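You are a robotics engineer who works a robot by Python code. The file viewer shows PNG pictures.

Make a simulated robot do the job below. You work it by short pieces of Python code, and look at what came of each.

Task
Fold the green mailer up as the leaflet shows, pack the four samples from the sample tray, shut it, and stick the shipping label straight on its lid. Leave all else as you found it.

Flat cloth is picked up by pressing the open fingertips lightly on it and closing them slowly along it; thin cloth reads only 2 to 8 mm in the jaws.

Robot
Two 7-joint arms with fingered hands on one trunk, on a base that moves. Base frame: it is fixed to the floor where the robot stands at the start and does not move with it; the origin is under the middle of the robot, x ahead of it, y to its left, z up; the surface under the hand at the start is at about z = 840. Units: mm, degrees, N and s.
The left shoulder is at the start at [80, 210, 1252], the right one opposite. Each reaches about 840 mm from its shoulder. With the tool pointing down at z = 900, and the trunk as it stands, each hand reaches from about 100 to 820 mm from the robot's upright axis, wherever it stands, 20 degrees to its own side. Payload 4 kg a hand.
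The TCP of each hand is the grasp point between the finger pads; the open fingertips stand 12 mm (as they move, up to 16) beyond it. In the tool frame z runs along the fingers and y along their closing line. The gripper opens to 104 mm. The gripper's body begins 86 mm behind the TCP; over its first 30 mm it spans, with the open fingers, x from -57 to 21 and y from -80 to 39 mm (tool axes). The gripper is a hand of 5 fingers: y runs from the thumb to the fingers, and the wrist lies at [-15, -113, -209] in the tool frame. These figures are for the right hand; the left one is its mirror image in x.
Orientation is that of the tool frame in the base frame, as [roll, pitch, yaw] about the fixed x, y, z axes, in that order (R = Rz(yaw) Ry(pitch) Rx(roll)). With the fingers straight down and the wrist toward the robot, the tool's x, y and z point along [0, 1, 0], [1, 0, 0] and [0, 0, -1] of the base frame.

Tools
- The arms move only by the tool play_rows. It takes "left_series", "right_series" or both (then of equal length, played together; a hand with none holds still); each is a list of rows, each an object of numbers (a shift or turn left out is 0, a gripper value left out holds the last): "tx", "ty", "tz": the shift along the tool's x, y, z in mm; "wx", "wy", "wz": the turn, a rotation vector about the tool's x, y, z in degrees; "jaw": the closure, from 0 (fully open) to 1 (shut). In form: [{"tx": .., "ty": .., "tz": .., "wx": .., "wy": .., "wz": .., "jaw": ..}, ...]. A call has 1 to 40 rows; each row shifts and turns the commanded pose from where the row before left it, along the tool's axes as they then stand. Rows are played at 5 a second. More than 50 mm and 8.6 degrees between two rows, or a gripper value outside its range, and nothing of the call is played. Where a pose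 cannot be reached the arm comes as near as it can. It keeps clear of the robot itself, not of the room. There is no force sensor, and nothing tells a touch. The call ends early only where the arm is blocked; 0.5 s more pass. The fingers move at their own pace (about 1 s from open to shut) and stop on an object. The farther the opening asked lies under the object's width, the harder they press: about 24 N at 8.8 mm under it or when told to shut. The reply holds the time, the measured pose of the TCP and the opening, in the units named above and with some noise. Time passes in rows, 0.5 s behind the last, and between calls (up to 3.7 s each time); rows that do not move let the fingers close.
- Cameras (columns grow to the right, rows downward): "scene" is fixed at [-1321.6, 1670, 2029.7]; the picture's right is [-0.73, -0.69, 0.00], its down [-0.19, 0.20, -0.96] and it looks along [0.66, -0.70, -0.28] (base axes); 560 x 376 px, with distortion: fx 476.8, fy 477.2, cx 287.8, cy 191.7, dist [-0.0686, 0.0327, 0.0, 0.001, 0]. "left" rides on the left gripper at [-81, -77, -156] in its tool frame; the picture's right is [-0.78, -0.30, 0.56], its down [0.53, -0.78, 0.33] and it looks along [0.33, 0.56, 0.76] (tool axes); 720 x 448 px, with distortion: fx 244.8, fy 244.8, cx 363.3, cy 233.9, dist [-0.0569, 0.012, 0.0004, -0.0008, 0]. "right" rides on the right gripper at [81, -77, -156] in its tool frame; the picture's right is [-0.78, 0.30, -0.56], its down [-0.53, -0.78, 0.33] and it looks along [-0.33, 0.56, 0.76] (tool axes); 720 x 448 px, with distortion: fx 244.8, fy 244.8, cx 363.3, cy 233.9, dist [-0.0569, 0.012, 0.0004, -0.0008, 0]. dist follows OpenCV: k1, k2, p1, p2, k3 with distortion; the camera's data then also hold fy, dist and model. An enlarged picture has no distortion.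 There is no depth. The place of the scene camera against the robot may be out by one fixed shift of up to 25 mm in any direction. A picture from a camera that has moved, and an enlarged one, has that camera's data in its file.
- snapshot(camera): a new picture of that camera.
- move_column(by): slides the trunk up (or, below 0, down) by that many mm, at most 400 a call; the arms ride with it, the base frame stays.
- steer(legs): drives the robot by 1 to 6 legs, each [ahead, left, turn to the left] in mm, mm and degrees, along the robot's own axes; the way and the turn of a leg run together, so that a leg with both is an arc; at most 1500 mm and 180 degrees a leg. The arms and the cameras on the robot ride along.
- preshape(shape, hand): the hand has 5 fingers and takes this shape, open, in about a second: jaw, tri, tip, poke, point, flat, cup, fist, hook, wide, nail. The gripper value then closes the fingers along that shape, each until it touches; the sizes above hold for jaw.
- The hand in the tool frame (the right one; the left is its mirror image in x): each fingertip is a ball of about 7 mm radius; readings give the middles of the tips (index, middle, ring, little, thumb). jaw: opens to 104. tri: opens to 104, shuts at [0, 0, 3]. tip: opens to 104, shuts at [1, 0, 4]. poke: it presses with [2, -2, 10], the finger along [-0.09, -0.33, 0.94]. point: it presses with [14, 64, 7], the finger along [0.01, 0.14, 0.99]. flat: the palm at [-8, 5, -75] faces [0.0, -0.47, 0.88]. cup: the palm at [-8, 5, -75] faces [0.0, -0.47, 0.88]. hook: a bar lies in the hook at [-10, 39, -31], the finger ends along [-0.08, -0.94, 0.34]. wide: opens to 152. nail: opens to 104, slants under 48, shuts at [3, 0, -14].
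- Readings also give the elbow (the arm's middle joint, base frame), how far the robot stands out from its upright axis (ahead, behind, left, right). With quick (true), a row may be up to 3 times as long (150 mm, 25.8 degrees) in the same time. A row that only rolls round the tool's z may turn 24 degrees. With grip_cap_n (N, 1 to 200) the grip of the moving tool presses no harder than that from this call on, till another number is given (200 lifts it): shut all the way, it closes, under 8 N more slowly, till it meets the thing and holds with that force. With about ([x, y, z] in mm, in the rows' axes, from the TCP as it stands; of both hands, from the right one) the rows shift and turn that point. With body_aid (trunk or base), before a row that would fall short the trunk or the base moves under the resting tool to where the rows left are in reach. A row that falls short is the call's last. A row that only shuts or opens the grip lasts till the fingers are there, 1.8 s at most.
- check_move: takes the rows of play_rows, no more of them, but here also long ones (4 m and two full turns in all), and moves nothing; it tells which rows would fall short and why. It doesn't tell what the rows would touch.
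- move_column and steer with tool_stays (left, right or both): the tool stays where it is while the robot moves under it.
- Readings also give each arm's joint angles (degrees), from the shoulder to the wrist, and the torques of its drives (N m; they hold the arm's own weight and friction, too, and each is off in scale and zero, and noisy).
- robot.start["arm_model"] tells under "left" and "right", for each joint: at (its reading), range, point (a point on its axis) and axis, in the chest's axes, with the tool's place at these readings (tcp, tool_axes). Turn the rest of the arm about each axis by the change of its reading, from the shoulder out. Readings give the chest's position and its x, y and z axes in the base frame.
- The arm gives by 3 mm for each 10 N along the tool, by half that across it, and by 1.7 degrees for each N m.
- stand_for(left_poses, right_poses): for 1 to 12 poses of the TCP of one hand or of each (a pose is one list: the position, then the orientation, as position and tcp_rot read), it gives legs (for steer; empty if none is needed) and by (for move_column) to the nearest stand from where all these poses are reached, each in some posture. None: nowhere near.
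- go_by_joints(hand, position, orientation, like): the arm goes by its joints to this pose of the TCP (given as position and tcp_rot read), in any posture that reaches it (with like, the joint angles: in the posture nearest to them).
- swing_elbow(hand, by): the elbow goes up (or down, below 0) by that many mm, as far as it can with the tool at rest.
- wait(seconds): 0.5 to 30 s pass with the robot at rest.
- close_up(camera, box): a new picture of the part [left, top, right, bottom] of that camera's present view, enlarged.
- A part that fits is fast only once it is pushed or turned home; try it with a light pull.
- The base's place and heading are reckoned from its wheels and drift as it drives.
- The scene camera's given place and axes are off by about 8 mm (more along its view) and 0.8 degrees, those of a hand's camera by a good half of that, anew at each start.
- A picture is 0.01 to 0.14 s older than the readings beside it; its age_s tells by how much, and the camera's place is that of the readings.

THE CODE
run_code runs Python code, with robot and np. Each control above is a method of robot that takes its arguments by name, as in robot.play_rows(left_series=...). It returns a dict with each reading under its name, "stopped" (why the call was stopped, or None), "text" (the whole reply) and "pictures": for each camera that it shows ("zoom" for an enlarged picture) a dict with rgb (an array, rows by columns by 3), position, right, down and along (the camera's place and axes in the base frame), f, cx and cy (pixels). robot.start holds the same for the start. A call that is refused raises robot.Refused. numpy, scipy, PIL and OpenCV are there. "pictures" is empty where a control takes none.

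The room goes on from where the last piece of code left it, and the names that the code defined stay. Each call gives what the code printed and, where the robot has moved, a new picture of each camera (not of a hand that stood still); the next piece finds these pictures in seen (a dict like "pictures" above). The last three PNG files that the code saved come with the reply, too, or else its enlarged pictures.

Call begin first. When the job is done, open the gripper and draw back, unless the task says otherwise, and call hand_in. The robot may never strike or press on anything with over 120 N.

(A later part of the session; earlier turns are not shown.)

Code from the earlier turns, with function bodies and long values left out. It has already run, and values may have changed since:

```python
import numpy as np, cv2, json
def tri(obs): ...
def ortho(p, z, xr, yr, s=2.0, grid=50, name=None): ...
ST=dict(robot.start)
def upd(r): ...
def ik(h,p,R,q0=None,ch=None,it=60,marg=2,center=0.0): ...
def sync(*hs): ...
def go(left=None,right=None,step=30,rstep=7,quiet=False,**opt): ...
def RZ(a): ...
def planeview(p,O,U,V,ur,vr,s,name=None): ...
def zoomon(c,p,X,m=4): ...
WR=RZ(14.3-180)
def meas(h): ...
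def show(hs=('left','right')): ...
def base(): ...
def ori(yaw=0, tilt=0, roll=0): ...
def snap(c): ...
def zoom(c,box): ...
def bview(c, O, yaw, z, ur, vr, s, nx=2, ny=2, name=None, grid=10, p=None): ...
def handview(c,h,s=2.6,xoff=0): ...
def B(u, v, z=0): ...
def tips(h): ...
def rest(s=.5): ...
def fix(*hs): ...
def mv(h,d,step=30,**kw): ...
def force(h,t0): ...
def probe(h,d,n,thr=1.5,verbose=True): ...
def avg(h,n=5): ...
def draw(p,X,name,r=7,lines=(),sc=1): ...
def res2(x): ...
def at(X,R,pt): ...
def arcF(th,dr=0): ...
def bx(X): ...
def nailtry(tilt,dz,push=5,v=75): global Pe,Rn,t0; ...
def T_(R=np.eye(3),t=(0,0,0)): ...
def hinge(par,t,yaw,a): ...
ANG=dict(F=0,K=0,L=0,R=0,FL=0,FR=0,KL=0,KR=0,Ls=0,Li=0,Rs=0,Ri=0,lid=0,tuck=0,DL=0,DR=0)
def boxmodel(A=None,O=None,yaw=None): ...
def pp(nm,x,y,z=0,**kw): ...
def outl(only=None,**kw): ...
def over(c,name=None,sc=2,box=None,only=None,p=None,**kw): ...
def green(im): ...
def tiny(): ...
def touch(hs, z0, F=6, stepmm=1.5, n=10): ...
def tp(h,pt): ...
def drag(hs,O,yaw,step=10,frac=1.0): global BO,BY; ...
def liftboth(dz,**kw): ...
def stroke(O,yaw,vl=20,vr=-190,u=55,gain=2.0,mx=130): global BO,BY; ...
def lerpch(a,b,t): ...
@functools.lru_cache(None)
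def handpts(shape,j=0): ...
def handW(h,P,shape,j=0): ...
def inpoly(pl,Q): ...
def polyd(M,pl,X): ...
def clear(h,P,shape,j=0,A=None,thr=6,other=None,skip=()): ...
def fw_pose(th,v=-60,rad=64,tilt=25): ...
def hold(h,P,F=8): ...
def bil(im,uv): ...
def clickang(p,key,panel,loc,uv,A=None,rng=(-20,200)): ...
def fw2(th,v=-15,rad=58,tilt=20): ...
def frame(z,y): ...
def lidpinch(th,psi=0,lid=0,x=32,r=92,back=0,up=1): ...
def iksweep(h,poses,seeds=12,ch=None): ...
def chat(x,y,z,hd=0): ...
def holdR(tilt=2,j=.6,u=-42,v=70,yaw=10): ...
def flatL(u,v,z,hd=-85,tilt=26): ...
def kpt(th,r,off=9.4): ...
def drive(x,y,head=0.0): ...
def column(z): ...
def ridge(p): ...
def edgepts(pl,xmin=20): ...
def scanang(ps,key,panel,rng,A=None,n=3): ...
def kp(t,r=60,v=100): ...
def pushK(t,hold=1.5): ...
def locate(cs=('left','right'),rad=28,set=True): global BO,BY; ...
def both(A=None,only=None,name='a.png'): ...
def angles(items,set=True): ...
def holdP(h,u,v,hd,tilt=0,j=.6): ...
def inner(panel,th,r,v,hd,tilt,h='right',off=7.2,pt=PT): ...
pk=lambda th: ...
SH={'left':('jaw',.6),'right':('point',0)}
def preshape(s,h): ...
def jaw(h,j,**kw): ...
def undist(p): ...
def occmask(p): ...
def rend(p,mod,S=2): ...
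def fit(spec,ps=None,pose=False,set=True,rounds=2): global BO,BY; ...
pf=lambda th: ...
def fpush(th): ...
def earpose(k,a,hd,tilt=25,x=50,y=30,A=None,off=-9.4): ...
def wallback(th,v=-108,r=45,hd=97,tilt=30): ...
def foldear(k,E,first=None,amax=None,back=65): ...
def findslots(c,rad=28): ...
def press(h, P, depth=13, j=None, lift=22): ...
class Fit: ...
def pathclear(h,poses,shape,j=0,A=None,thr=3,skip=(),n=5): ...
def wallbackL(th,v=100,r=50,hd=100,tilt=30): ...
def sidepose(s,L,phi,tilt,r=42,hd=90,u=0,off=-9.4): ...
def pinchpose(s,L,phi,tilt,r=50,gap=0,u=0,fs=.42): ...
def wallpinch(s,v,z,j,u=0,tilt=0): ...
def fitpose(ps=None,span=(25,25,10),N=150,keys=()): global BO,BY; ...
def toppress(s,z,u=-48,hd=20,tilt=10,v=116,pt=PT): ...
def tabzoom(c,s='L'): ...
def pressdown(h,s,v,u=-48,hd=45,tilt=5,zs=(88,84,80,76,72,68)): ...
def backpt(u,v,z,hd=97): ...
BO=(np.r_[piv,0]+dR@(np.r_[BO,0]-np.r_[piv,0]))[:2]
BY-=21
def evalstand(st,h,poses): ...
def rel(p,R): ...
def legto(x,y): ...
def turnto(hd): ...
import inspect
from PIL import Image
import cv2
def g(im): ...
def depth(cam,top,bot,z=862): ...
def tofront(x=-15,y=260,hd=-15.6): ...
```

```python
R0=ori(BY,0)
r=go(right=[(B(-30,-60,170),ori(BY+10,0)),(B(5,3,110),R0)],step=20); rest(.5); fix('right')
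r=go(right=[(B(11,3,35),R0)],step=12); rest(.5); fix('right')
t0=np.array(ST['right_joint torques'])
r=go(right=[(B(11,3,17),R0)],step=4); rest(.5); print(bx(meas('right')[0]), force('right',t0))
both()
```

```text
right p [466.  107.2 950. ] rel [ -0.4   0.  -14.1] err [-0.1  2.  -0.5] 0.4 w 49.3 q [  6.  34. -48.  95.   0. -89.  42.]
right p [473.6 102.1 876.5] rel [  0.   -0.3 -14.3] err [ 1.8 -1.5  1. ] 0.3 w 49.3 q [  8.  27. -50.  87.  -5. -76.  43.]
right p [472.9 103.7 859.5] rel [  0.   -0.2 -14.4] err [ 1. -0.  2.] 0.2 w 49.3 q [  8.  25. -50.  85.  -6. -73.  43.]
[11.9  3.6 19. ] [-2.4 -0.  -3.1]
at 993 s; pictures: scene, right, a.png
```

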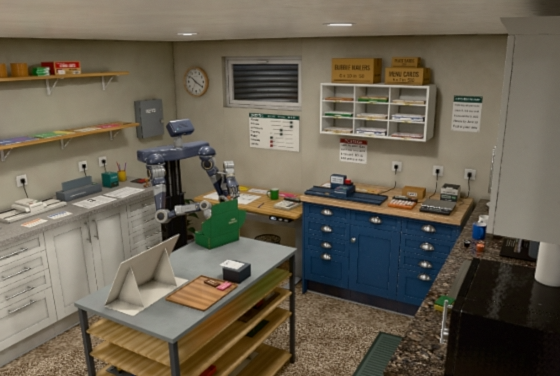

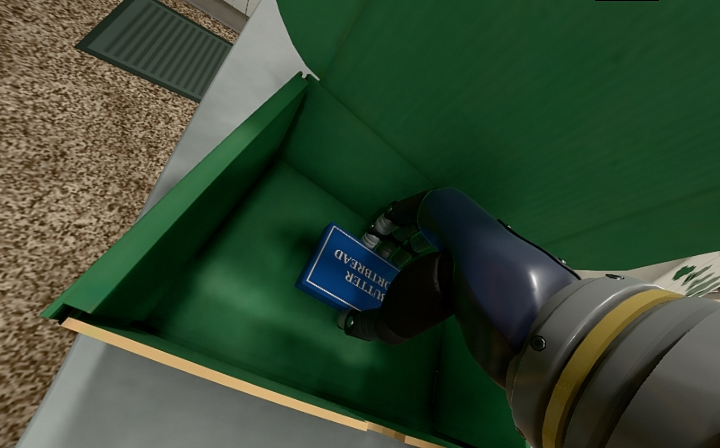

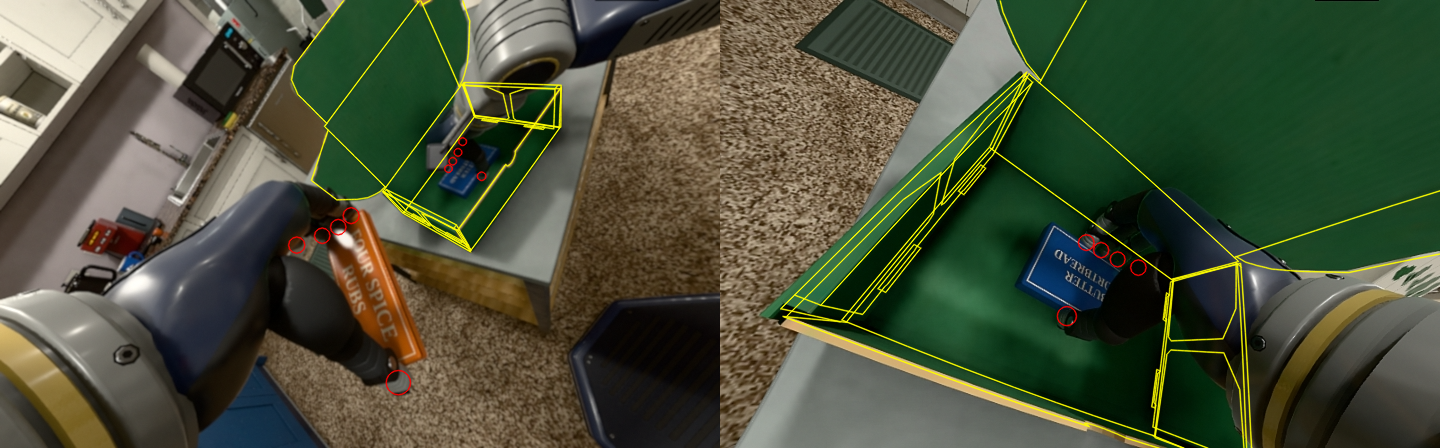

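```python
r=go(right=[(B(11,3,14.5),R0)],step=3); rest(.5); print(force('right',t0))
jaw('right',0.37); rest(.5)
r=go(right=[(B(10,3,45),R0),(B(0,3,120),R0),(B(-90,-220,220),ori(BY+35,5))],step=20)
RL=ori(BY-90,0)
r=go(left=[(B(-60,120,200),ori(BY-65,0)),(B(-42,0,115),RL)],step=20); rest(.5); fix('left'); show(); print(bx(tips('left')))
print(clear('left',(B(-42,0,10),RL),'wide',0.2,thr=12))
p=snap('right'); z=zoomon('right',p,np.array([B(-80,-120,0),B(80,120,0),B(-80,120,140),B(80,-120,140)])); Image.fromarray(z['rgb']).save('b.png')
both()
```

```text
right p [472.9 103.9 859.2] rel [  0.   -0.3 -14.4] err [1.1 0.2 4.2] 0.3 w 49.3 q [  8.  25. -50.  85.  -6. -73.  43.]
[-3.  -0.3 -6. ]
right p [ 317.4  -86.4 1059.9] rel [ 0.  -4.8 20.7] err [-1.5  1.1 -0.6] 0.2 w 66.7 q [  52.   31.  -30.  119.   54. -108.  -24.]
left p [420.3 114.1 954.9] rel [  -0.2   -0.1 -104.3] err [ 0.6  0.2 -0.6] 0.2 w 107.8 q [ 14.  43. -49.  83.  61. -86. -46.]
left p [419.  112.1 956.2] rel [  -0.2   -0.1 -104.3] err [-0.7 -1.7  0.7] 0.2 w 107.0 q [ 14.  43. -49.  83.  61. -86. -45.]
right p [ 317.4  -86.8 1059.8] rel [ 0.1 -4.8 20.6] err [-1.5  0.6 -0.7] 0.2 w 66.7 q [  52.   32.  -30.  119.   54. -108.  -24.]
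[[-47.8 -64.2 113.5]
 [-31.7 -63.4 113. ]
 [-14.  -63.5 115.7]
 [  1.  -56.6 134.2]
 [-40.7  64.8 118. ]]
at 1007 s; pictures: scene, right, left, b.png, a.png
```

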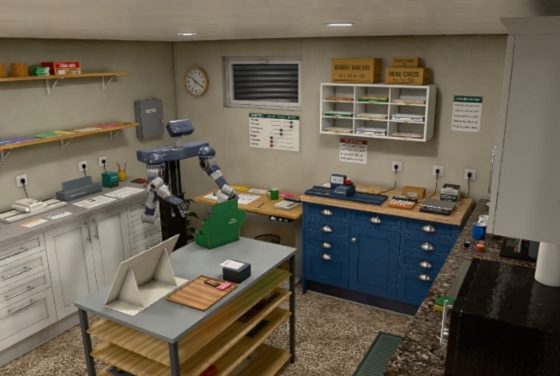

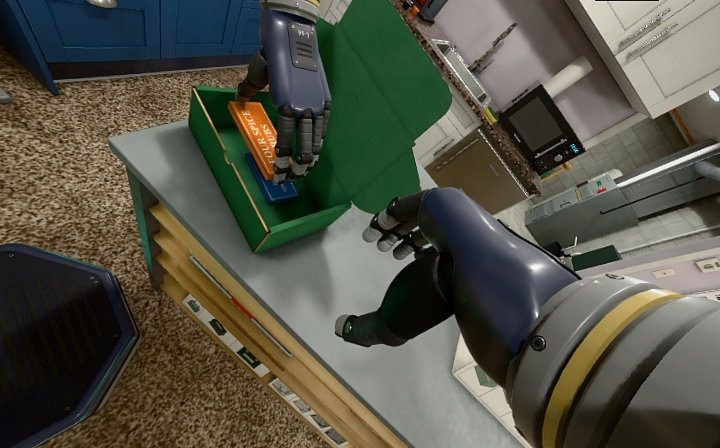

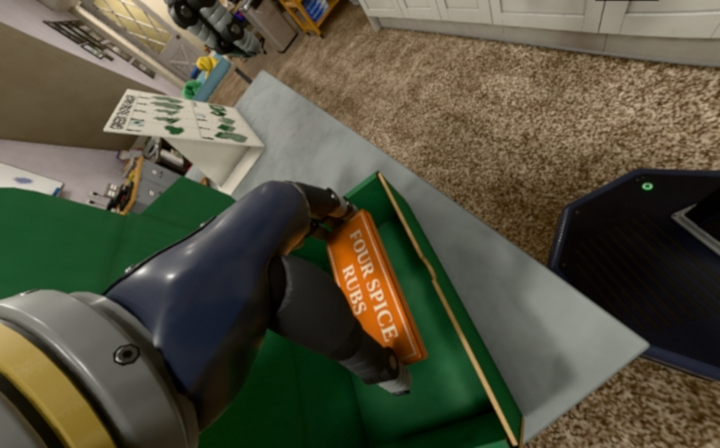

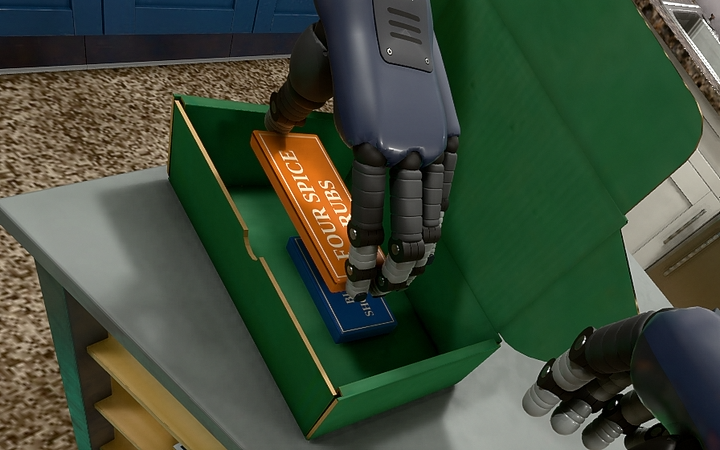

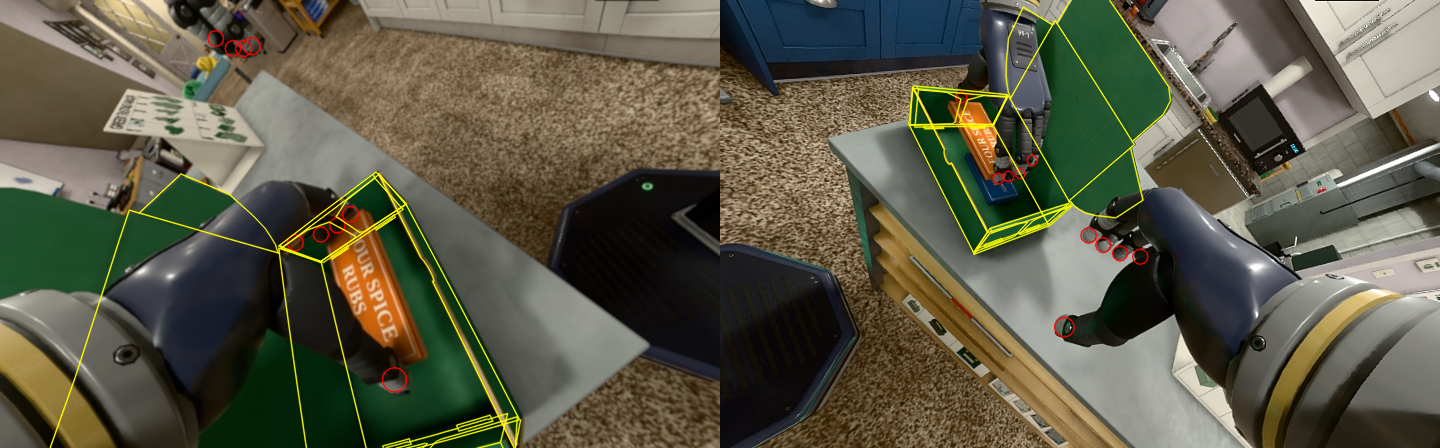

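```python
r=go(left=[(B(-44,0,35),RL)],step=12); rest(.5); fix('left')
t0=np.array(ST['left_joint torques'])
r=go(left=[(B(-44,0,13.5),RL)],step=5); rest(.5); print(bx(meas('left')[0]),force('left',t0))
r=go(left=[(B(-9,0,13.5),RL)],step=4); rest(.5); print(bx(meas('left')[0]),force('left',t0))
r=go(left=[(B(-10,0,9),RL)],step=2); rest(.5); print(bx(meas('left')[0]),force('left',t0))
p=snap('right'); z=zoomon('right',p,np.array([B(-80,-120,0),B(80,120,0),B(-80,120,140),B(80,-120,140)])); Image.fromarray(z['rgb']).save('b.png')
```

```text
left p [417.3 112.4 874. ] rel [   0.1    0.1 -104.4] err [-0.5 -2.  -1.5] 0.2 w 106.9 q [ 15.  35. -51.  76.  57. -77. -55.]
left p [418.3 114.7 861.4] rel [   0.     0.  -104.4] err [0.5 0.3 7.4] 0.1 w 107.4 q [ 15.  34. -51.  74.  57. -76. -57.]
[-43.4   0.5  20.6] [  3.9  -2.8 -13. ]
left p [449.4 106.3 860.8] rel [   0.     0.2 -104.3] err [-2.3  0.6  6.8] 0.2 w 107.4 q [ 11.  41. -50.  65.  61. -74. -60.]
[-11.4   0.1  20.3] [ 5.8 -2.3 -9.3]
left p [449.9 105.1 859.7] rel [   0.1    0.1 -104.3] err [-0.8 -0.9 10.2] 0.1 w 107.5 q [ 11.  41. -50.  65.  61. -73. -60.]
[-10.3  -0.7  19.3] [  5.1  -3.7 -16.5]
at 1016 s; pictures: scene, left, b.png
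```

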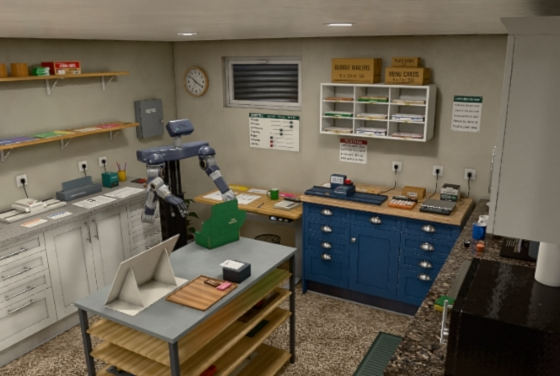

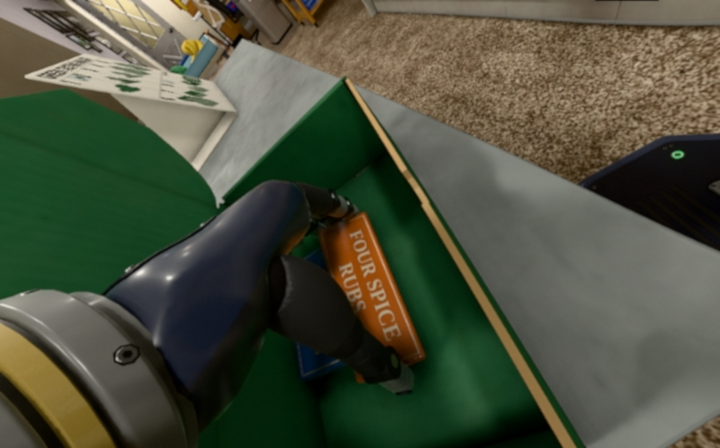

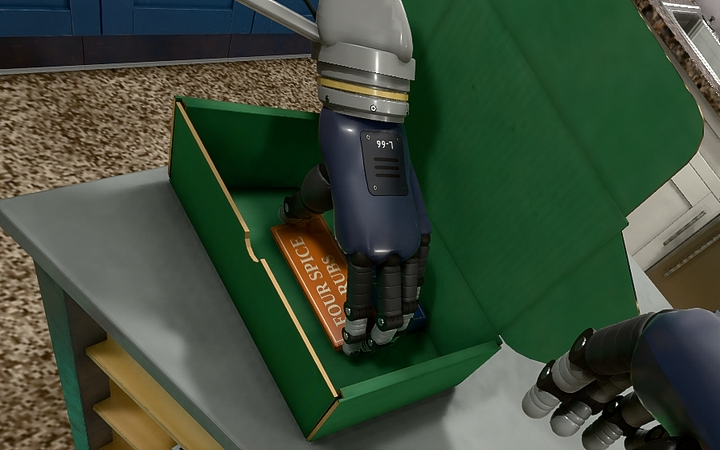

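```python
r=go(left=[(B(-10,0,18),RL)],step=4); rest(.5); print(bx(meas('left')[0]),force('left',t0), bx(tips('left')))
jaw('left',0.13); rest(.5)
r=go(left=[(B(-10,0,50),RL),(B(-15,0,125),RL),(B(-90,170,200),ori(BY-45,5))],step=20); rest(.5)
Qb=np.array([B(-80,-120,0),B(80,120,0),B(-80,120,80),B(80,-120,80)])
ims=[]
for h in ('left','right'):
    p=snap(h); z=zoomon(h,p,Qb); ims.append(z)
Image.fromarray(np.hstack([z['rgb'] for z in ims])).save('b.png')
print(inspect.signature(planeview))
```

```text
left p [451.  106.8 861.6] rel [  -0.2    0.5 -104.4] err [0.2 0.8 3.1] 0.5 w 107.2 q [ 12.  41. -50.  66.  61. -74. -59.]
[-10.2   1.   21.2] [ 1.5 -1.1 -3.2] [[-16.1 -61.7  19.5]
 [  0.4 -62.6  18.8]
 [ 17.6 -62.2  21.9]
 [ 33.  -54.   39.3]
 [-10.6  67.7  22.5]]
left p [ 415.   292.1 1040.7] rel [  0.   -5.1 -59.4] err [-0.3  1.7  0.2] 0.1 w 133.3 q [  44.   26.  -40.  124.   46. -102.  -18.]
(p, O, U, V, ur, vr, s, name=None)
at 1024 s; pictures: scene, left, b.png
```

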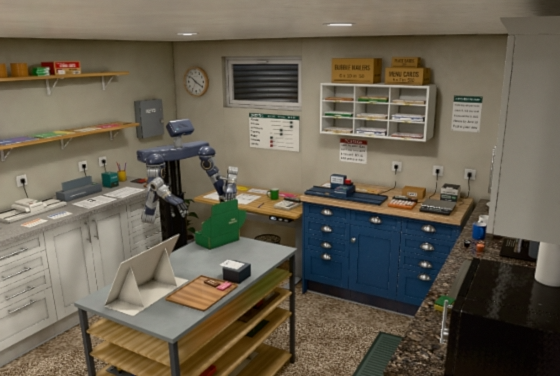

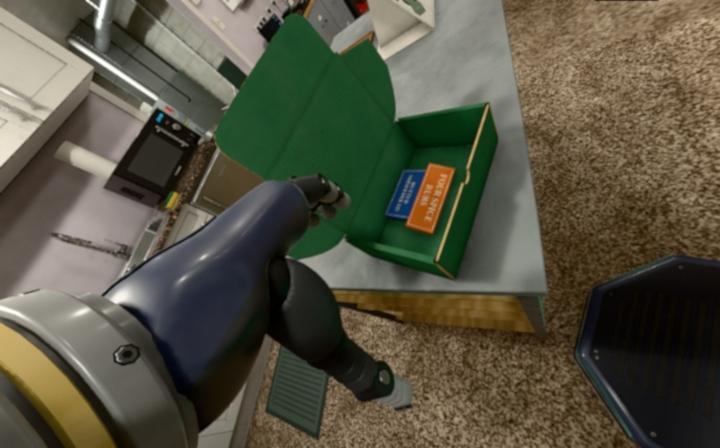

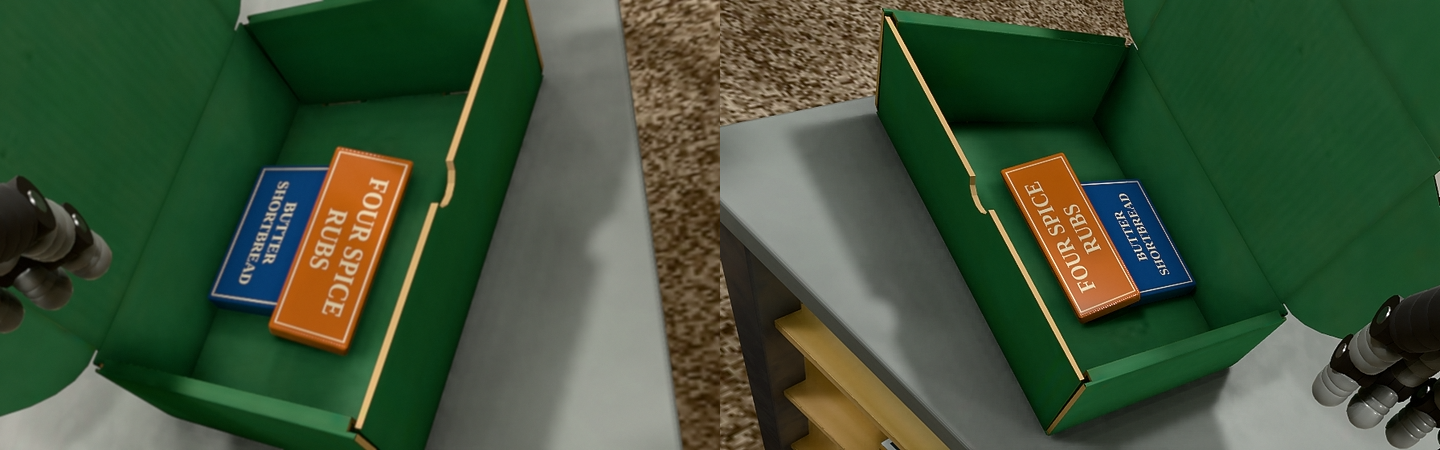

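```python
L,Rr=ims
pairs={'o_front_left':((346,349),(1002-720,169)),'o_back_left':((269,329),(1064-720,152)),'o_front_right':((413,162),(1083-720,318)),'o_back_right':((337,148),(1139-720,296)),'b_back_left':((209,298),(1139-720,180)),'b_back_right':((261,167),(1196-720,284))}
for k,(a,b) in pairs.items():
    t=tri([(L,a),(Rr,b)]); 
    X=t[0] if isinstance(t,tuple) else t
    print(k,bx(X), t[1] if isinstance(t,tuple) else '')
ims2=[zoomon(h,snap(h),np.array([B(-40,-65,0),B(70,65,0),B(-40,65,35),B(70,-65,35)])) for h in ('left','right')]
Image.fromarray(np.hstack([z['rgb'] for z in ims2])).save('b.png')
```

```text
o_front_left [-26.9  61.3  17.1] [2.1, 2.1]
o_back_left [14.4 62.3 31.3] [2.3, 2.3]
o_front_right [-26.  -57.5  15.9] [2.3, 2.3]
o_back_right [ 13.7 -57.4  30.8] [0.5, 0.5]
b_back_left [73.4 43.8 18.8] [1.8, 1.8]
b_back_right [ 73.1 -53.4  19.2] [0.9, 0.9]
at 1024 s; pictures: b.png
```

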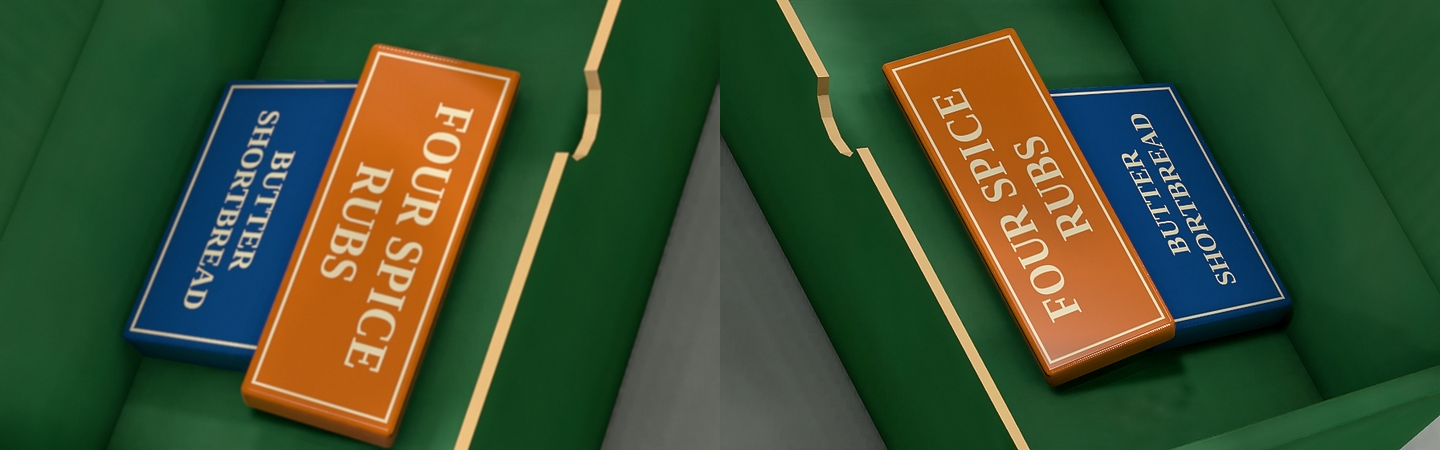

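```python
r=go(right=[(B(-30,-60,170),ori(BY+10,0),1.0),(B(-3,8,110),R0),(B(-3,8,50),R0)],step=20); rest(.5); fix('right')
t0=np.array(ST['right_joint torques'])
r=go(right=[(B(-3,8,37),R0)],step=3); rest(.5); print(bx(meas('right')[0]),force('right',t0))
r=go(right=[(B(-8,8,33),R0),(B(-12,8,28),R0)],step=2); rest(.5); print(bx(meas('right')[0]),force('right',t0))
r=go(right=[(B(-12,8,50),R0),(B(-12,3,120),R0),(B(-90,-200,210),ori(BY+35,5),0.)],step=20); rest(.5)
ims2=[zoomon(h,snap(h),np.array([B(-40,-65,0),B(70,65,0),B(-40,65,35),B(70,-65,35)])) for h in ('left','right')]
Image.fromarray(np.hstack([z['rgb'] for z in ims2])).save('b.png')
```

```text
right p [461.9 111.8 888.8] rel [  0.    0.2 -14.3] err [ 2.4 -0.1 -1.7] 0.2 w 0.0 q [  8.  27. -52.  90.  -4. -80.  44.]
right p [456.5 111.5 880.4] rel [  0.    0.1 -14.3] err [-3.  -0.4  2.9] 0.1 w 0.0 q [  9.  25. -53.  90.  -5. -78.  44.]
[-5.9  7.1 39.7] [-0.6 -0.1 -2.2]
right p [450.2 113.3 875.6] rel [  0.1  -0.4 -14.3] err [-0.6 -0.9  7.1] 0.4 w 0.0 q [ 10.  23. -53.  91.  -7. -77.  44.]
[-12.4   7.   35.1] [-4.2 -0.1 -6.8]
right p [ 320.5  -69.9 1051.8] rel [ 0.  -5.  20.8] err [-3.3 -1.8  1.3] 0.1 w 96.3 q [  52.   29.  -33.  121.   51. -106.  -23.]
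at 1040 s; pictures: scene, right, b.png
```

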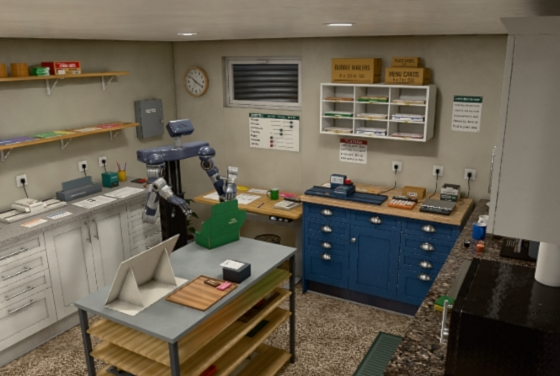

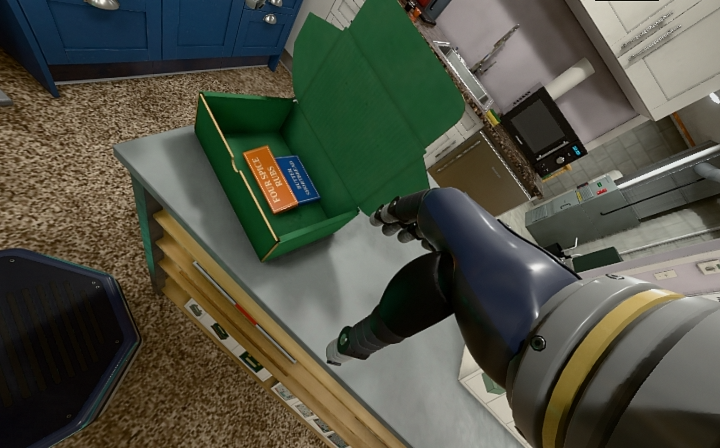

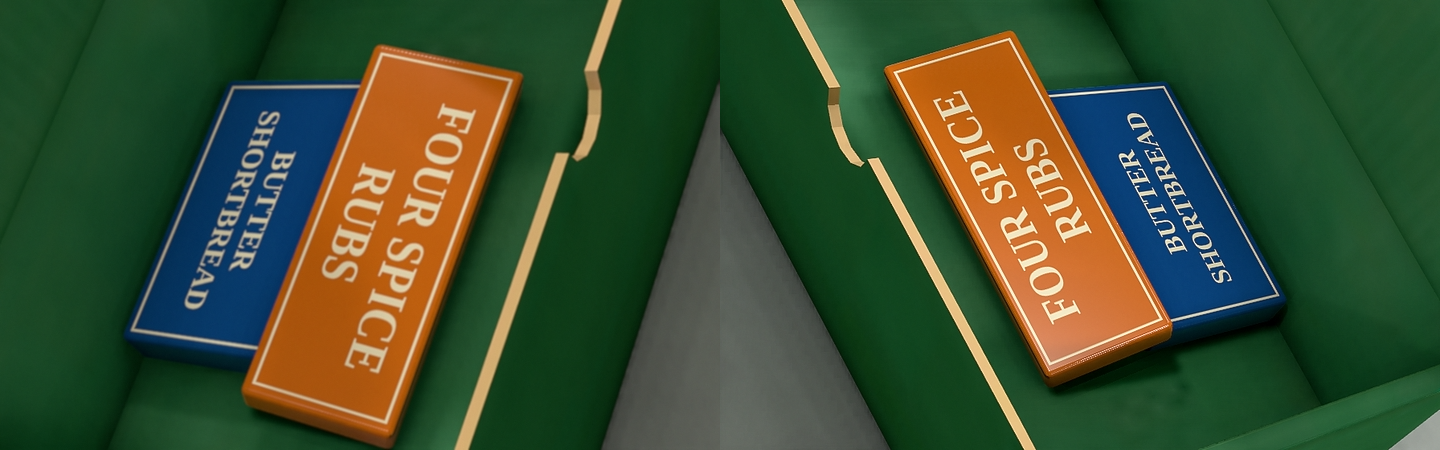

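```python
print(clear('right',(B(-10,8,32),R0),'jaw',0.38,thr=10))
r=go(right=[(B(-30,-60,170),ori(BY+10,0),0.38),(B(-10,12,110),R0),(B(-10,12,50),R0)],step=20); rest(.5); fix('right')
t0=np.array(ST['right_joint torques'])
r=go(right=[(B(-10,12,32.5),R0)],step=3); rest(.5); print(bx(tips('right')),force('right',t0))
r=go(right=[(B(-23,12,32.5),R0)],step=2); rest(.5); print(bx(tips('right')),force('right',t0))
r=go(right=[(B(-20,12,50),R0),(B(-15,3,120),R0),(B(-90,-200,210),ori(BY+35,5),0.)],step=20); rest(.5)
ims2=[zoomon(h,snap(h),np.array([B(-40,-65,0),B(70,65,0),B(-40,65,35),B(70,-65,35)])) for h in ('left','right')]
Image.fromarray(np.hstack([z['rgb'] for z in ims2])).save('b.png')
```

```text
right p [451.  117.  890.3] rel [ -0.    0.1 -14.4] err [-2.7 -0.6 -0.2] 0.1 w 65.0 q [  9.  26. -54.  92.  -5. -81.  45.]
right p [453.8 117.3 873.7] rel [  0.1   0.  -14.4] err [ 0.  -0.3  0.7] 0.1 w 65.0 q [  9.  25. -54.  90.  -6. -78.  46.]
[[ 29.1  18.   29.2]
 [ 30.6   1.3  29.1]
 [ 29.9 -16.7  33.6]
 [ 26.7 -29.6  44. ]
 [-50.2  12.3  30.4]] [-1.4  0.1  1.4]
right p [441.4 121.  874. ] rel [  0.1  -0.1 -14.3] err [0.3 0.2 1. ] 0.1 w 64.9 q [ 10.  22. -55.  92.  -8. -78.  46.]
[[ 16.3  18.3  29.4]
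 [ 17.8   1.6  29.3]
 [ 17.1 -16.4  33.8]
 [ 13.9 -29.3  44.2]
 [-63.   12.6  30.6]] [-2.6  0.1  1. ]
right p [ 322.3  -65.9 1052.6] rel [-0.1 -5.2 20.7] err [-1.6  2.2  2.1] 0.2 w 97.1 q [  52.   29.  -34.  121.   51. -105.  -22.]
at 1056 s; pictures: scene, right, b.png
```

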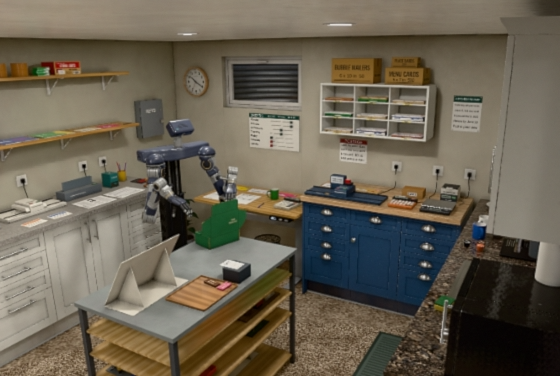

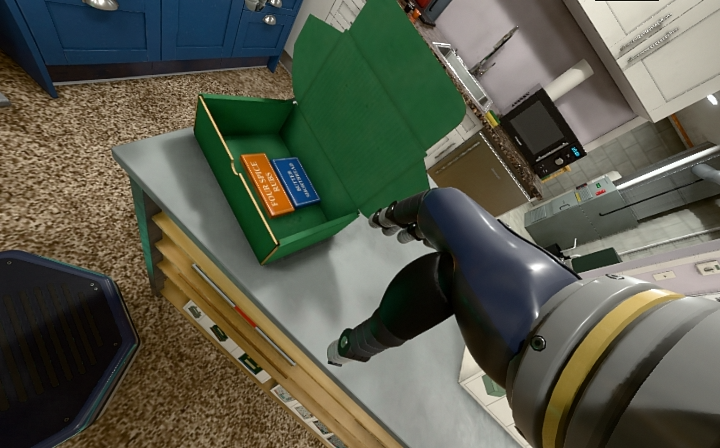

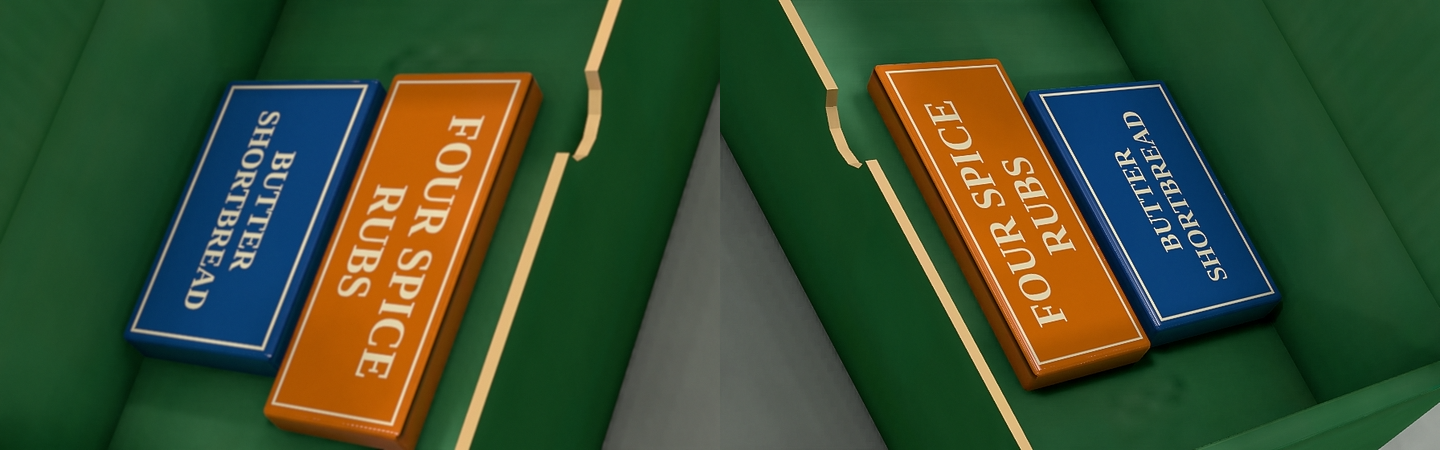

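```python
preshape('jaw','left')
column(1420)
def travel():
    r=go(left=[rel([440,190,1220],ori(-15,12))], right=[rel([440,-190,1220],ori(15,12))],step=20,rstep=5)
    for h in ('left','right'):
        if ST[h+'_elbow'][2]>1150:
            upd(robot.swing_elbow(hand=h,by=float(1135-ST[h+'_elbow'][2]))); 
    sync(); print(ST['stands out'],ST['left_elbow'][2],ST['right_elbow'][2])
travel()
print(SH, WR if not callable(WR) else 'fn')
```

```text
left p [ 453.6  325.  1222.6] rel [  0.1 -11.9 -31. ] err [-1.7  1.   2.6] 0.2 w 101.4 q [ 44.  25. -38. 131.  28. -98.   1.]
right p [ 352.1  -41.  1221.6] rel [  0.1 -11.9  -0.9] err [0.9 0.5 1.6] 0.1 w 97.1 q [ 44.  25. -40. 131.  28. -98.   2.]
[513.0, 270.0, 357.0, 359.0] 1139.3 1140.8
{'left': ('jaw', 0), 'right': ('jaw', 0.37)} [[-1.   0.2  0. ]
 [-0.2 -1.  -0. ]
 [-0.   0.   1. ]]
at 1064 s; pictures: scene, right, left
```

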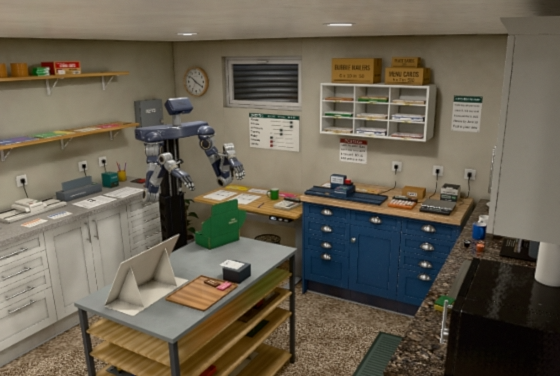

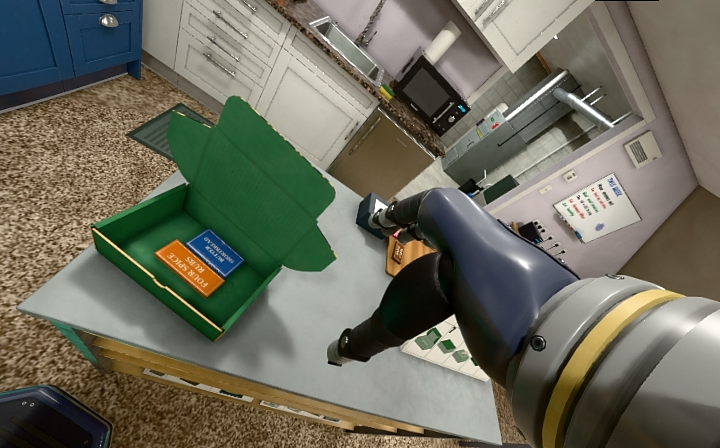

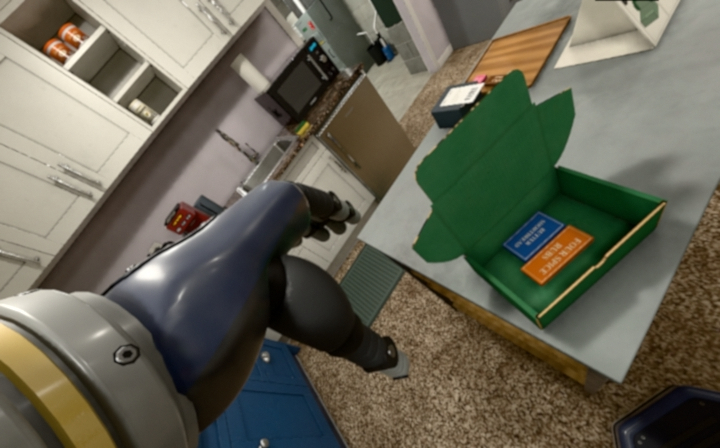

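```python
legto(-90,280); turnto(0); legto(-90,560); legto(-60,680); legto(1100,700); turnto(-90); legto(1370,690); legto(1370,-420); turnto(-178); print(base())
column(1290)
r=go(left=[rel([470,170,1050],ori(-25,5))],right=[rel([470,-170,1050],ori(25,5))]); rest(.6)
Qt=np.array([[730,-310,860],[950,-310,860],[950,-450,860],[730,-450,860.]])
TZ=[zoomon(h,snap(h),Qt) for h in ('left','right')]
ims=[ortho(TZ[i],861.5,(720,960),(-460,-290),s=3,grid=20) for i in (0,1)]
Image.fromarray(np.hstack(ims)).save('a.png')
```

```text
(array([1379.2, -393.3]), -177.5)
left p [ 916.2 -583.5 1048.4] rel [  0.1  -5.1 157.8] err [-0.9  0.1 -1.6] 0.3 w 101.4 q [ 39.  28. -41. 119.  30. -95.  -4.]
right p [ 903.3 -241.4 1047.4] rel [  -0.3   -5.2 -152.7] err [ 1.   2.5 -2.6] 0.4 w 97.1 q [ 43.  27. -41. 119.  34. -95.  -8.]
at 1104 s; pictures: scene, right, left, a.png
```

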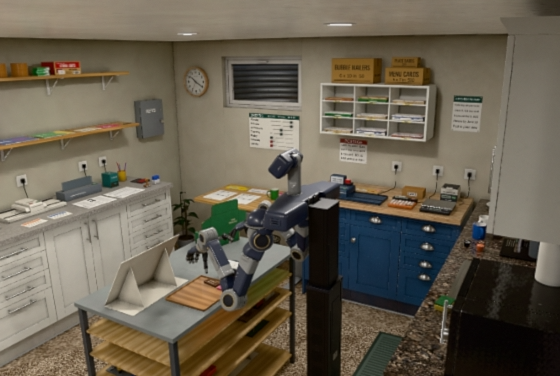

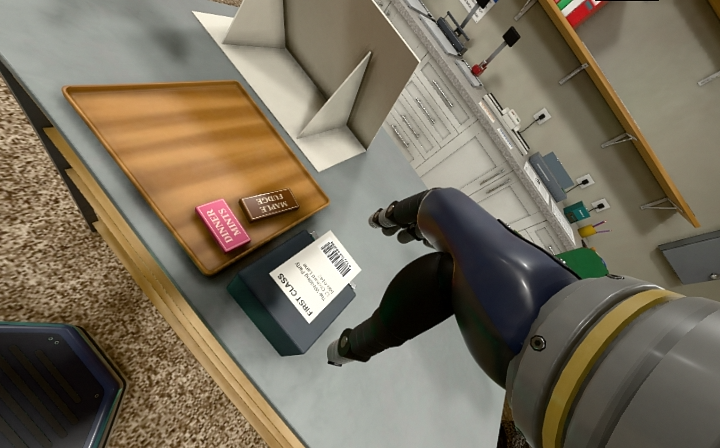

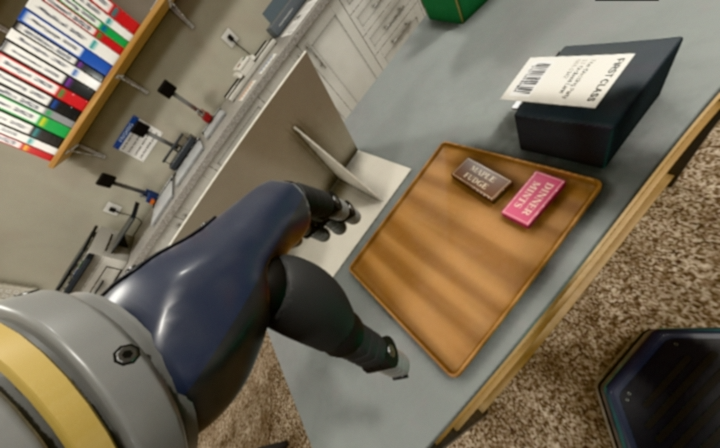

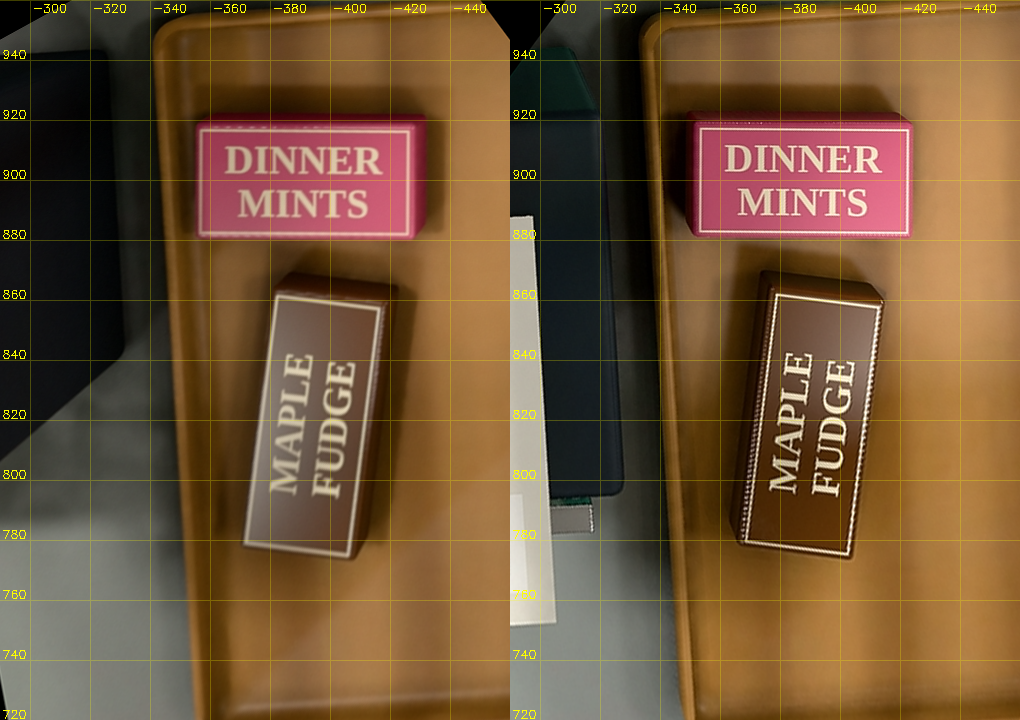

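```python
Qd=np.array([[770,-340,840],[990,-340,840],[990,-180,840],[770,-180,930.],[990,-180,930],[770,-340,930]])
DZ=[zoomon(h,snap(h),Qd) for h in ('left','right')]
for i,n in enumerate('ab'): Image.fromarray(cv2.resize(DZ[i]['rgb'],None,fx=1.6,fy=1.6,interpolation=cv2.INTER_CUBIC)).save(n+'.png')
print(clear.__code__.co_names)
regs={'pink':((878,922),(-430,-350)),'fudge':((772,868),(-420,-368))}
for k,(xr,yr) in regs.items():
    sc=[]; zs=np.arange(845,885,1.0)
    for z in zs:
        a=g(ortho(TZ[0],z,xr,yr,s=2.0,grid=0)); b=g(ortho(TZ[1],z,xr,yr,s=2.0,grid=0))
        sc.append((a*b).sum()/np.sqrt((a*a).sum()*(b*b).sum()))
    i=int(np.argmax(sc)); print(k,zs[i],np.round(sc[max(0,i-3):i+4],2))
```

```text
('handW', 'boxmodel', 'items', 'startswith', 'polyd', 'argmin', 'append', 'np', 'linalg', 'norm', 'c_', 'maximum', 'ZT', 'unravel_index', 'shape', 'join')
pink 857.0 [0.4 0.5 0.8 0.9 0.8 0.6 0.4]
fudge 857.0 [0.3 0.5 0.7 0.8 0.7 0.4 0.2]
at 1106 s; pictures: a.png, b.png
```

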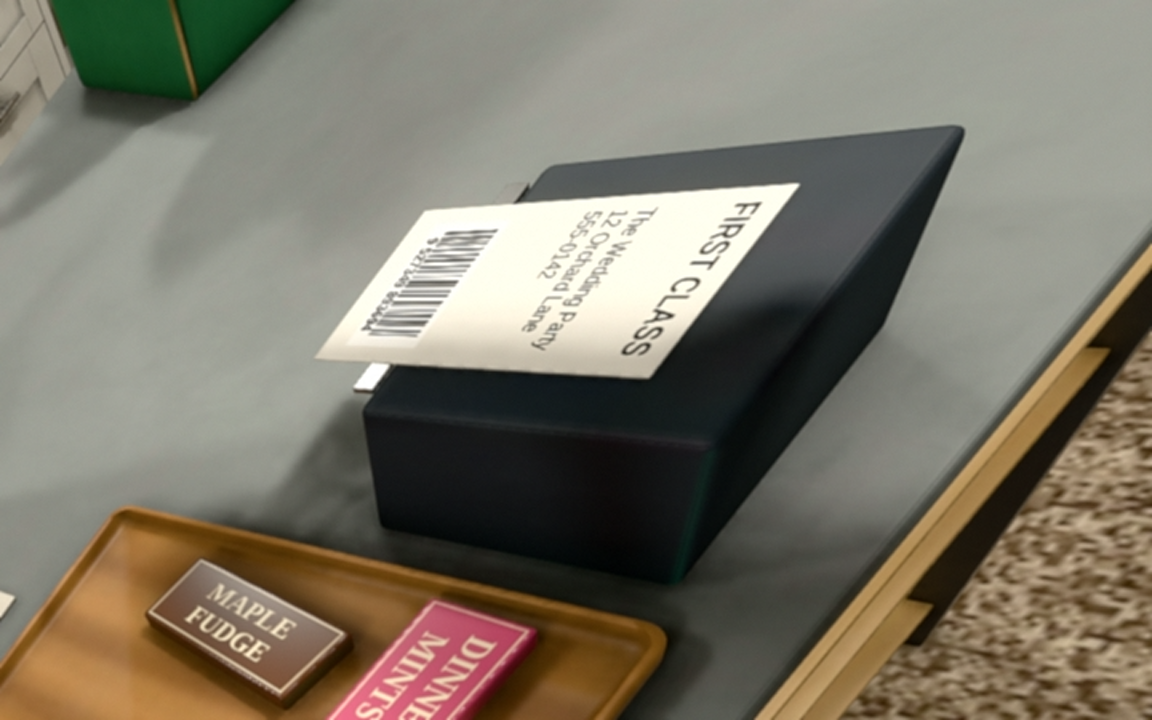

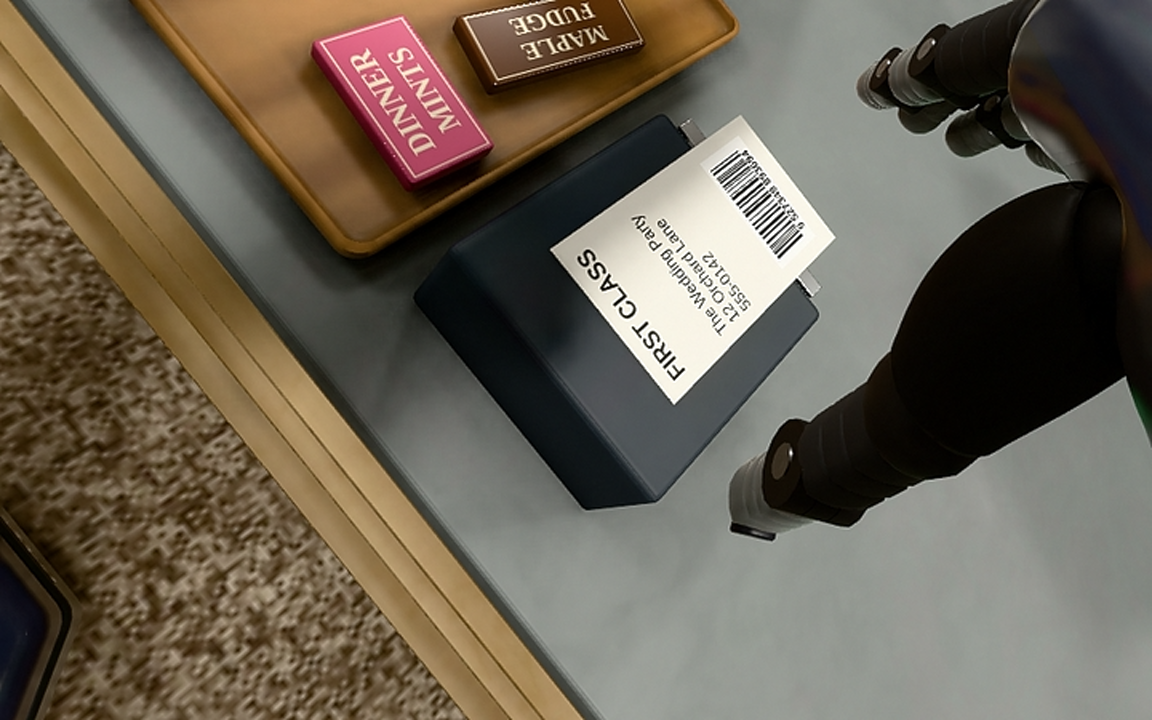

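```python
def T2(cams,a,b,sc=1.6):
    a=(np.array(a)+.5)/sc-.5; b=(np.array(b)+.5)/sc-.5
    t=tri([(cams[0],a),(cams[1],b)]); return t
pairs={'lab_front_R':((315,358),(741,115)),'lab_front_L':((426,210),(835,237)),'lab_back_L':((799,183),(675,404)),'lab_back_R':((651,378),(550,248)),
'd_front_R':((364,410),(665,114)),'d_front_L':((549,166),(819,317)),'d_back_L':((964,127),(657,502)),'d_back_R':((714,447),(447,255)),'d_back_R_bot':((680,582),(414,298)),'d_back_L_bot':((885,328),(585,510)),'bar_R':((354,389),(692,118)),'bar_L':((509,184),(821,289))}
DP={}
for k,(a,b) in pairs.items():
    t=T2(DZ,a,b); DP[k]=t[0]; print(k,t)
print(np.linalg.norm(DP['lab_front_R']-DP['lab_back_R']),np.linalg.norm(DP['lab_front_R']-DP['lab_front_L']))
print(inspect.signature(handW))
H=handW('right',(np.zeros(3),np.eye(3)),'jaw',0.5)
print(type(H)); print(H if not isinstance(H,tuple) else [ (type(x),len(x)) for x in H])
```

```text
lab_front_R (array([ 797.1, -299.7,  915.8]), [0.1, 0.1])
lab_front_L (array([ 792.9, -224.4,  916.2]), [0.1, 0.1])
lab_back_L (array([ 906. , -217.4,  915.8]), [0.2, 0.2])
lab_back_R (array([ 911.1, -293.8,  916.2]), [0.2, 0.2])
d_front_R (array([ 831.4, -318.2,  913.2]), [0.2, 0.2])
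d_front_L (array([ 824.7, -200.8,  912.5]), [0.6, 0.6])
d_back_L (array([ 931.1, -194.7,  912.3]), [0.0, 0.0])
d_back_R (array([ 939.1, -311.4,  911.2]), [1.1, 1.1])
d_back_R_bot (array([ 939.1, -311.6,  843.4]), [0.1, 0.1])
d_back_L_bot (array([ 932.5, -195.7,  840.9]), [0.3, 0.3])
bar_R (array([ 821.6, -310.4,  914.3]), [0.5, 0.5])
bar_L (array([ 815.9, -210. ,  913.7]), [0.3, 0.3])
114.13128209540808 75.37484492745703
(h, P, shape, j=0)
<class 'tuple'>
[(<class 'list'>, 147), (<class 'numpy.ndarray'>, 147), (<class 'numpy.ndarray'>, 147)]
at 1106 s; pictures: none, as the robot has not moved
```

```python
def blockclear(h,P,shape,j,c,half,yaw):
    names,X,rad=handW(h,P,shape,j)
    L=(X-np.array(c))@RZ(yaw)
    d=np.linalg.norm(np.maximum(np.abs(L)-half,0),axis=1)-rad
    i=np.argmin(d); return names[i],round(float(d[i]),1)
DB=dict(c=(881.5,-256.3,878),half=np.array([56,60,38]),yaw=3.3)
for h,p,R,j in [('right',(819.5+3,-392,857),ori(263),0.5),('left',(819.5+3,-392,857),ori(83),0.5),('left',(900,-388,857),ori(180.3),0.5),('right',(900,-396,857),ori(180.3),0.5)]:
    print(h,p,blockclear(h,(np.array(p),R),'jaw',j,**DB), ik(h,np.array(p,float),R))
```

```text
right (822.5, -392, 857) ('thumb1', 19.3) (array([ 14.5,  45.1, -49.8,  54. ,  65.9, -68.2, -64.6]), 0.009895390928749866)
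left (822.5, -392, 857) ('index1', 18.3) (array([ -0.5,  54.9, -48.8,  35.1,  75.2, -71.9, -81.8]), 0.07630998871010895)
left (900, -388, 857) ('index1', 53.3) (array([  2.1,  23.9, -56.2,  84.5, -10.4, -75.4,  54.4]), 0.03640642320816878)
right (900, -396, 857) ('little1', 24.6) (array([ 13.8,  17.4, -57.5,  90.7, -12.5, -73.8,  48.6]), 0.029963864847984308)
at 1106 s; pictures: none, as the robot has not moved
```

```python
Rf=ori(263,0); Pf=np.array([819.5,-392,857.])+Rf[:,0]*3
r=go(right=[(np.array([850,-360,1030.]),ori(245,0),0.42),(Pf+[0,0,110],Rf),(Pf+[0,0,40],Rf)],step=20); print(r['bad'])
rest(.5); fix('right'); print(tips('right'))
zz=[zoomon(h,snap(h),np.array([[760,-350,860],[880,-350,860],[880,-440,860],[760,-440,860.]])) for h in ('left','right')]
ims=[ortho(zz[i],859,(750,930),(-450,-330),s=4,grid=10) for i in (0,1)]
Image.fromarray(np.hstack(ims)).save('a.png')
```

```text
right p [ 824.5 -388.1  893.4] rel [  0.    0.3 -97.1] err [ 2.   4.2 -3.6] 0.3 w 61.0 q [ 15.  45. -45.  60.  62. -75. -61.]
False
[[ 822.4 -432.4  894. ]
 [ 805.6 -429.7  894.4]
 [ 788.1 -428.7  898.1]
 [ 773.7 -429.   909.9]
 [ 826.  -357.2  894.3]]
at 1114 s; pictures: scene, right, a.png
```

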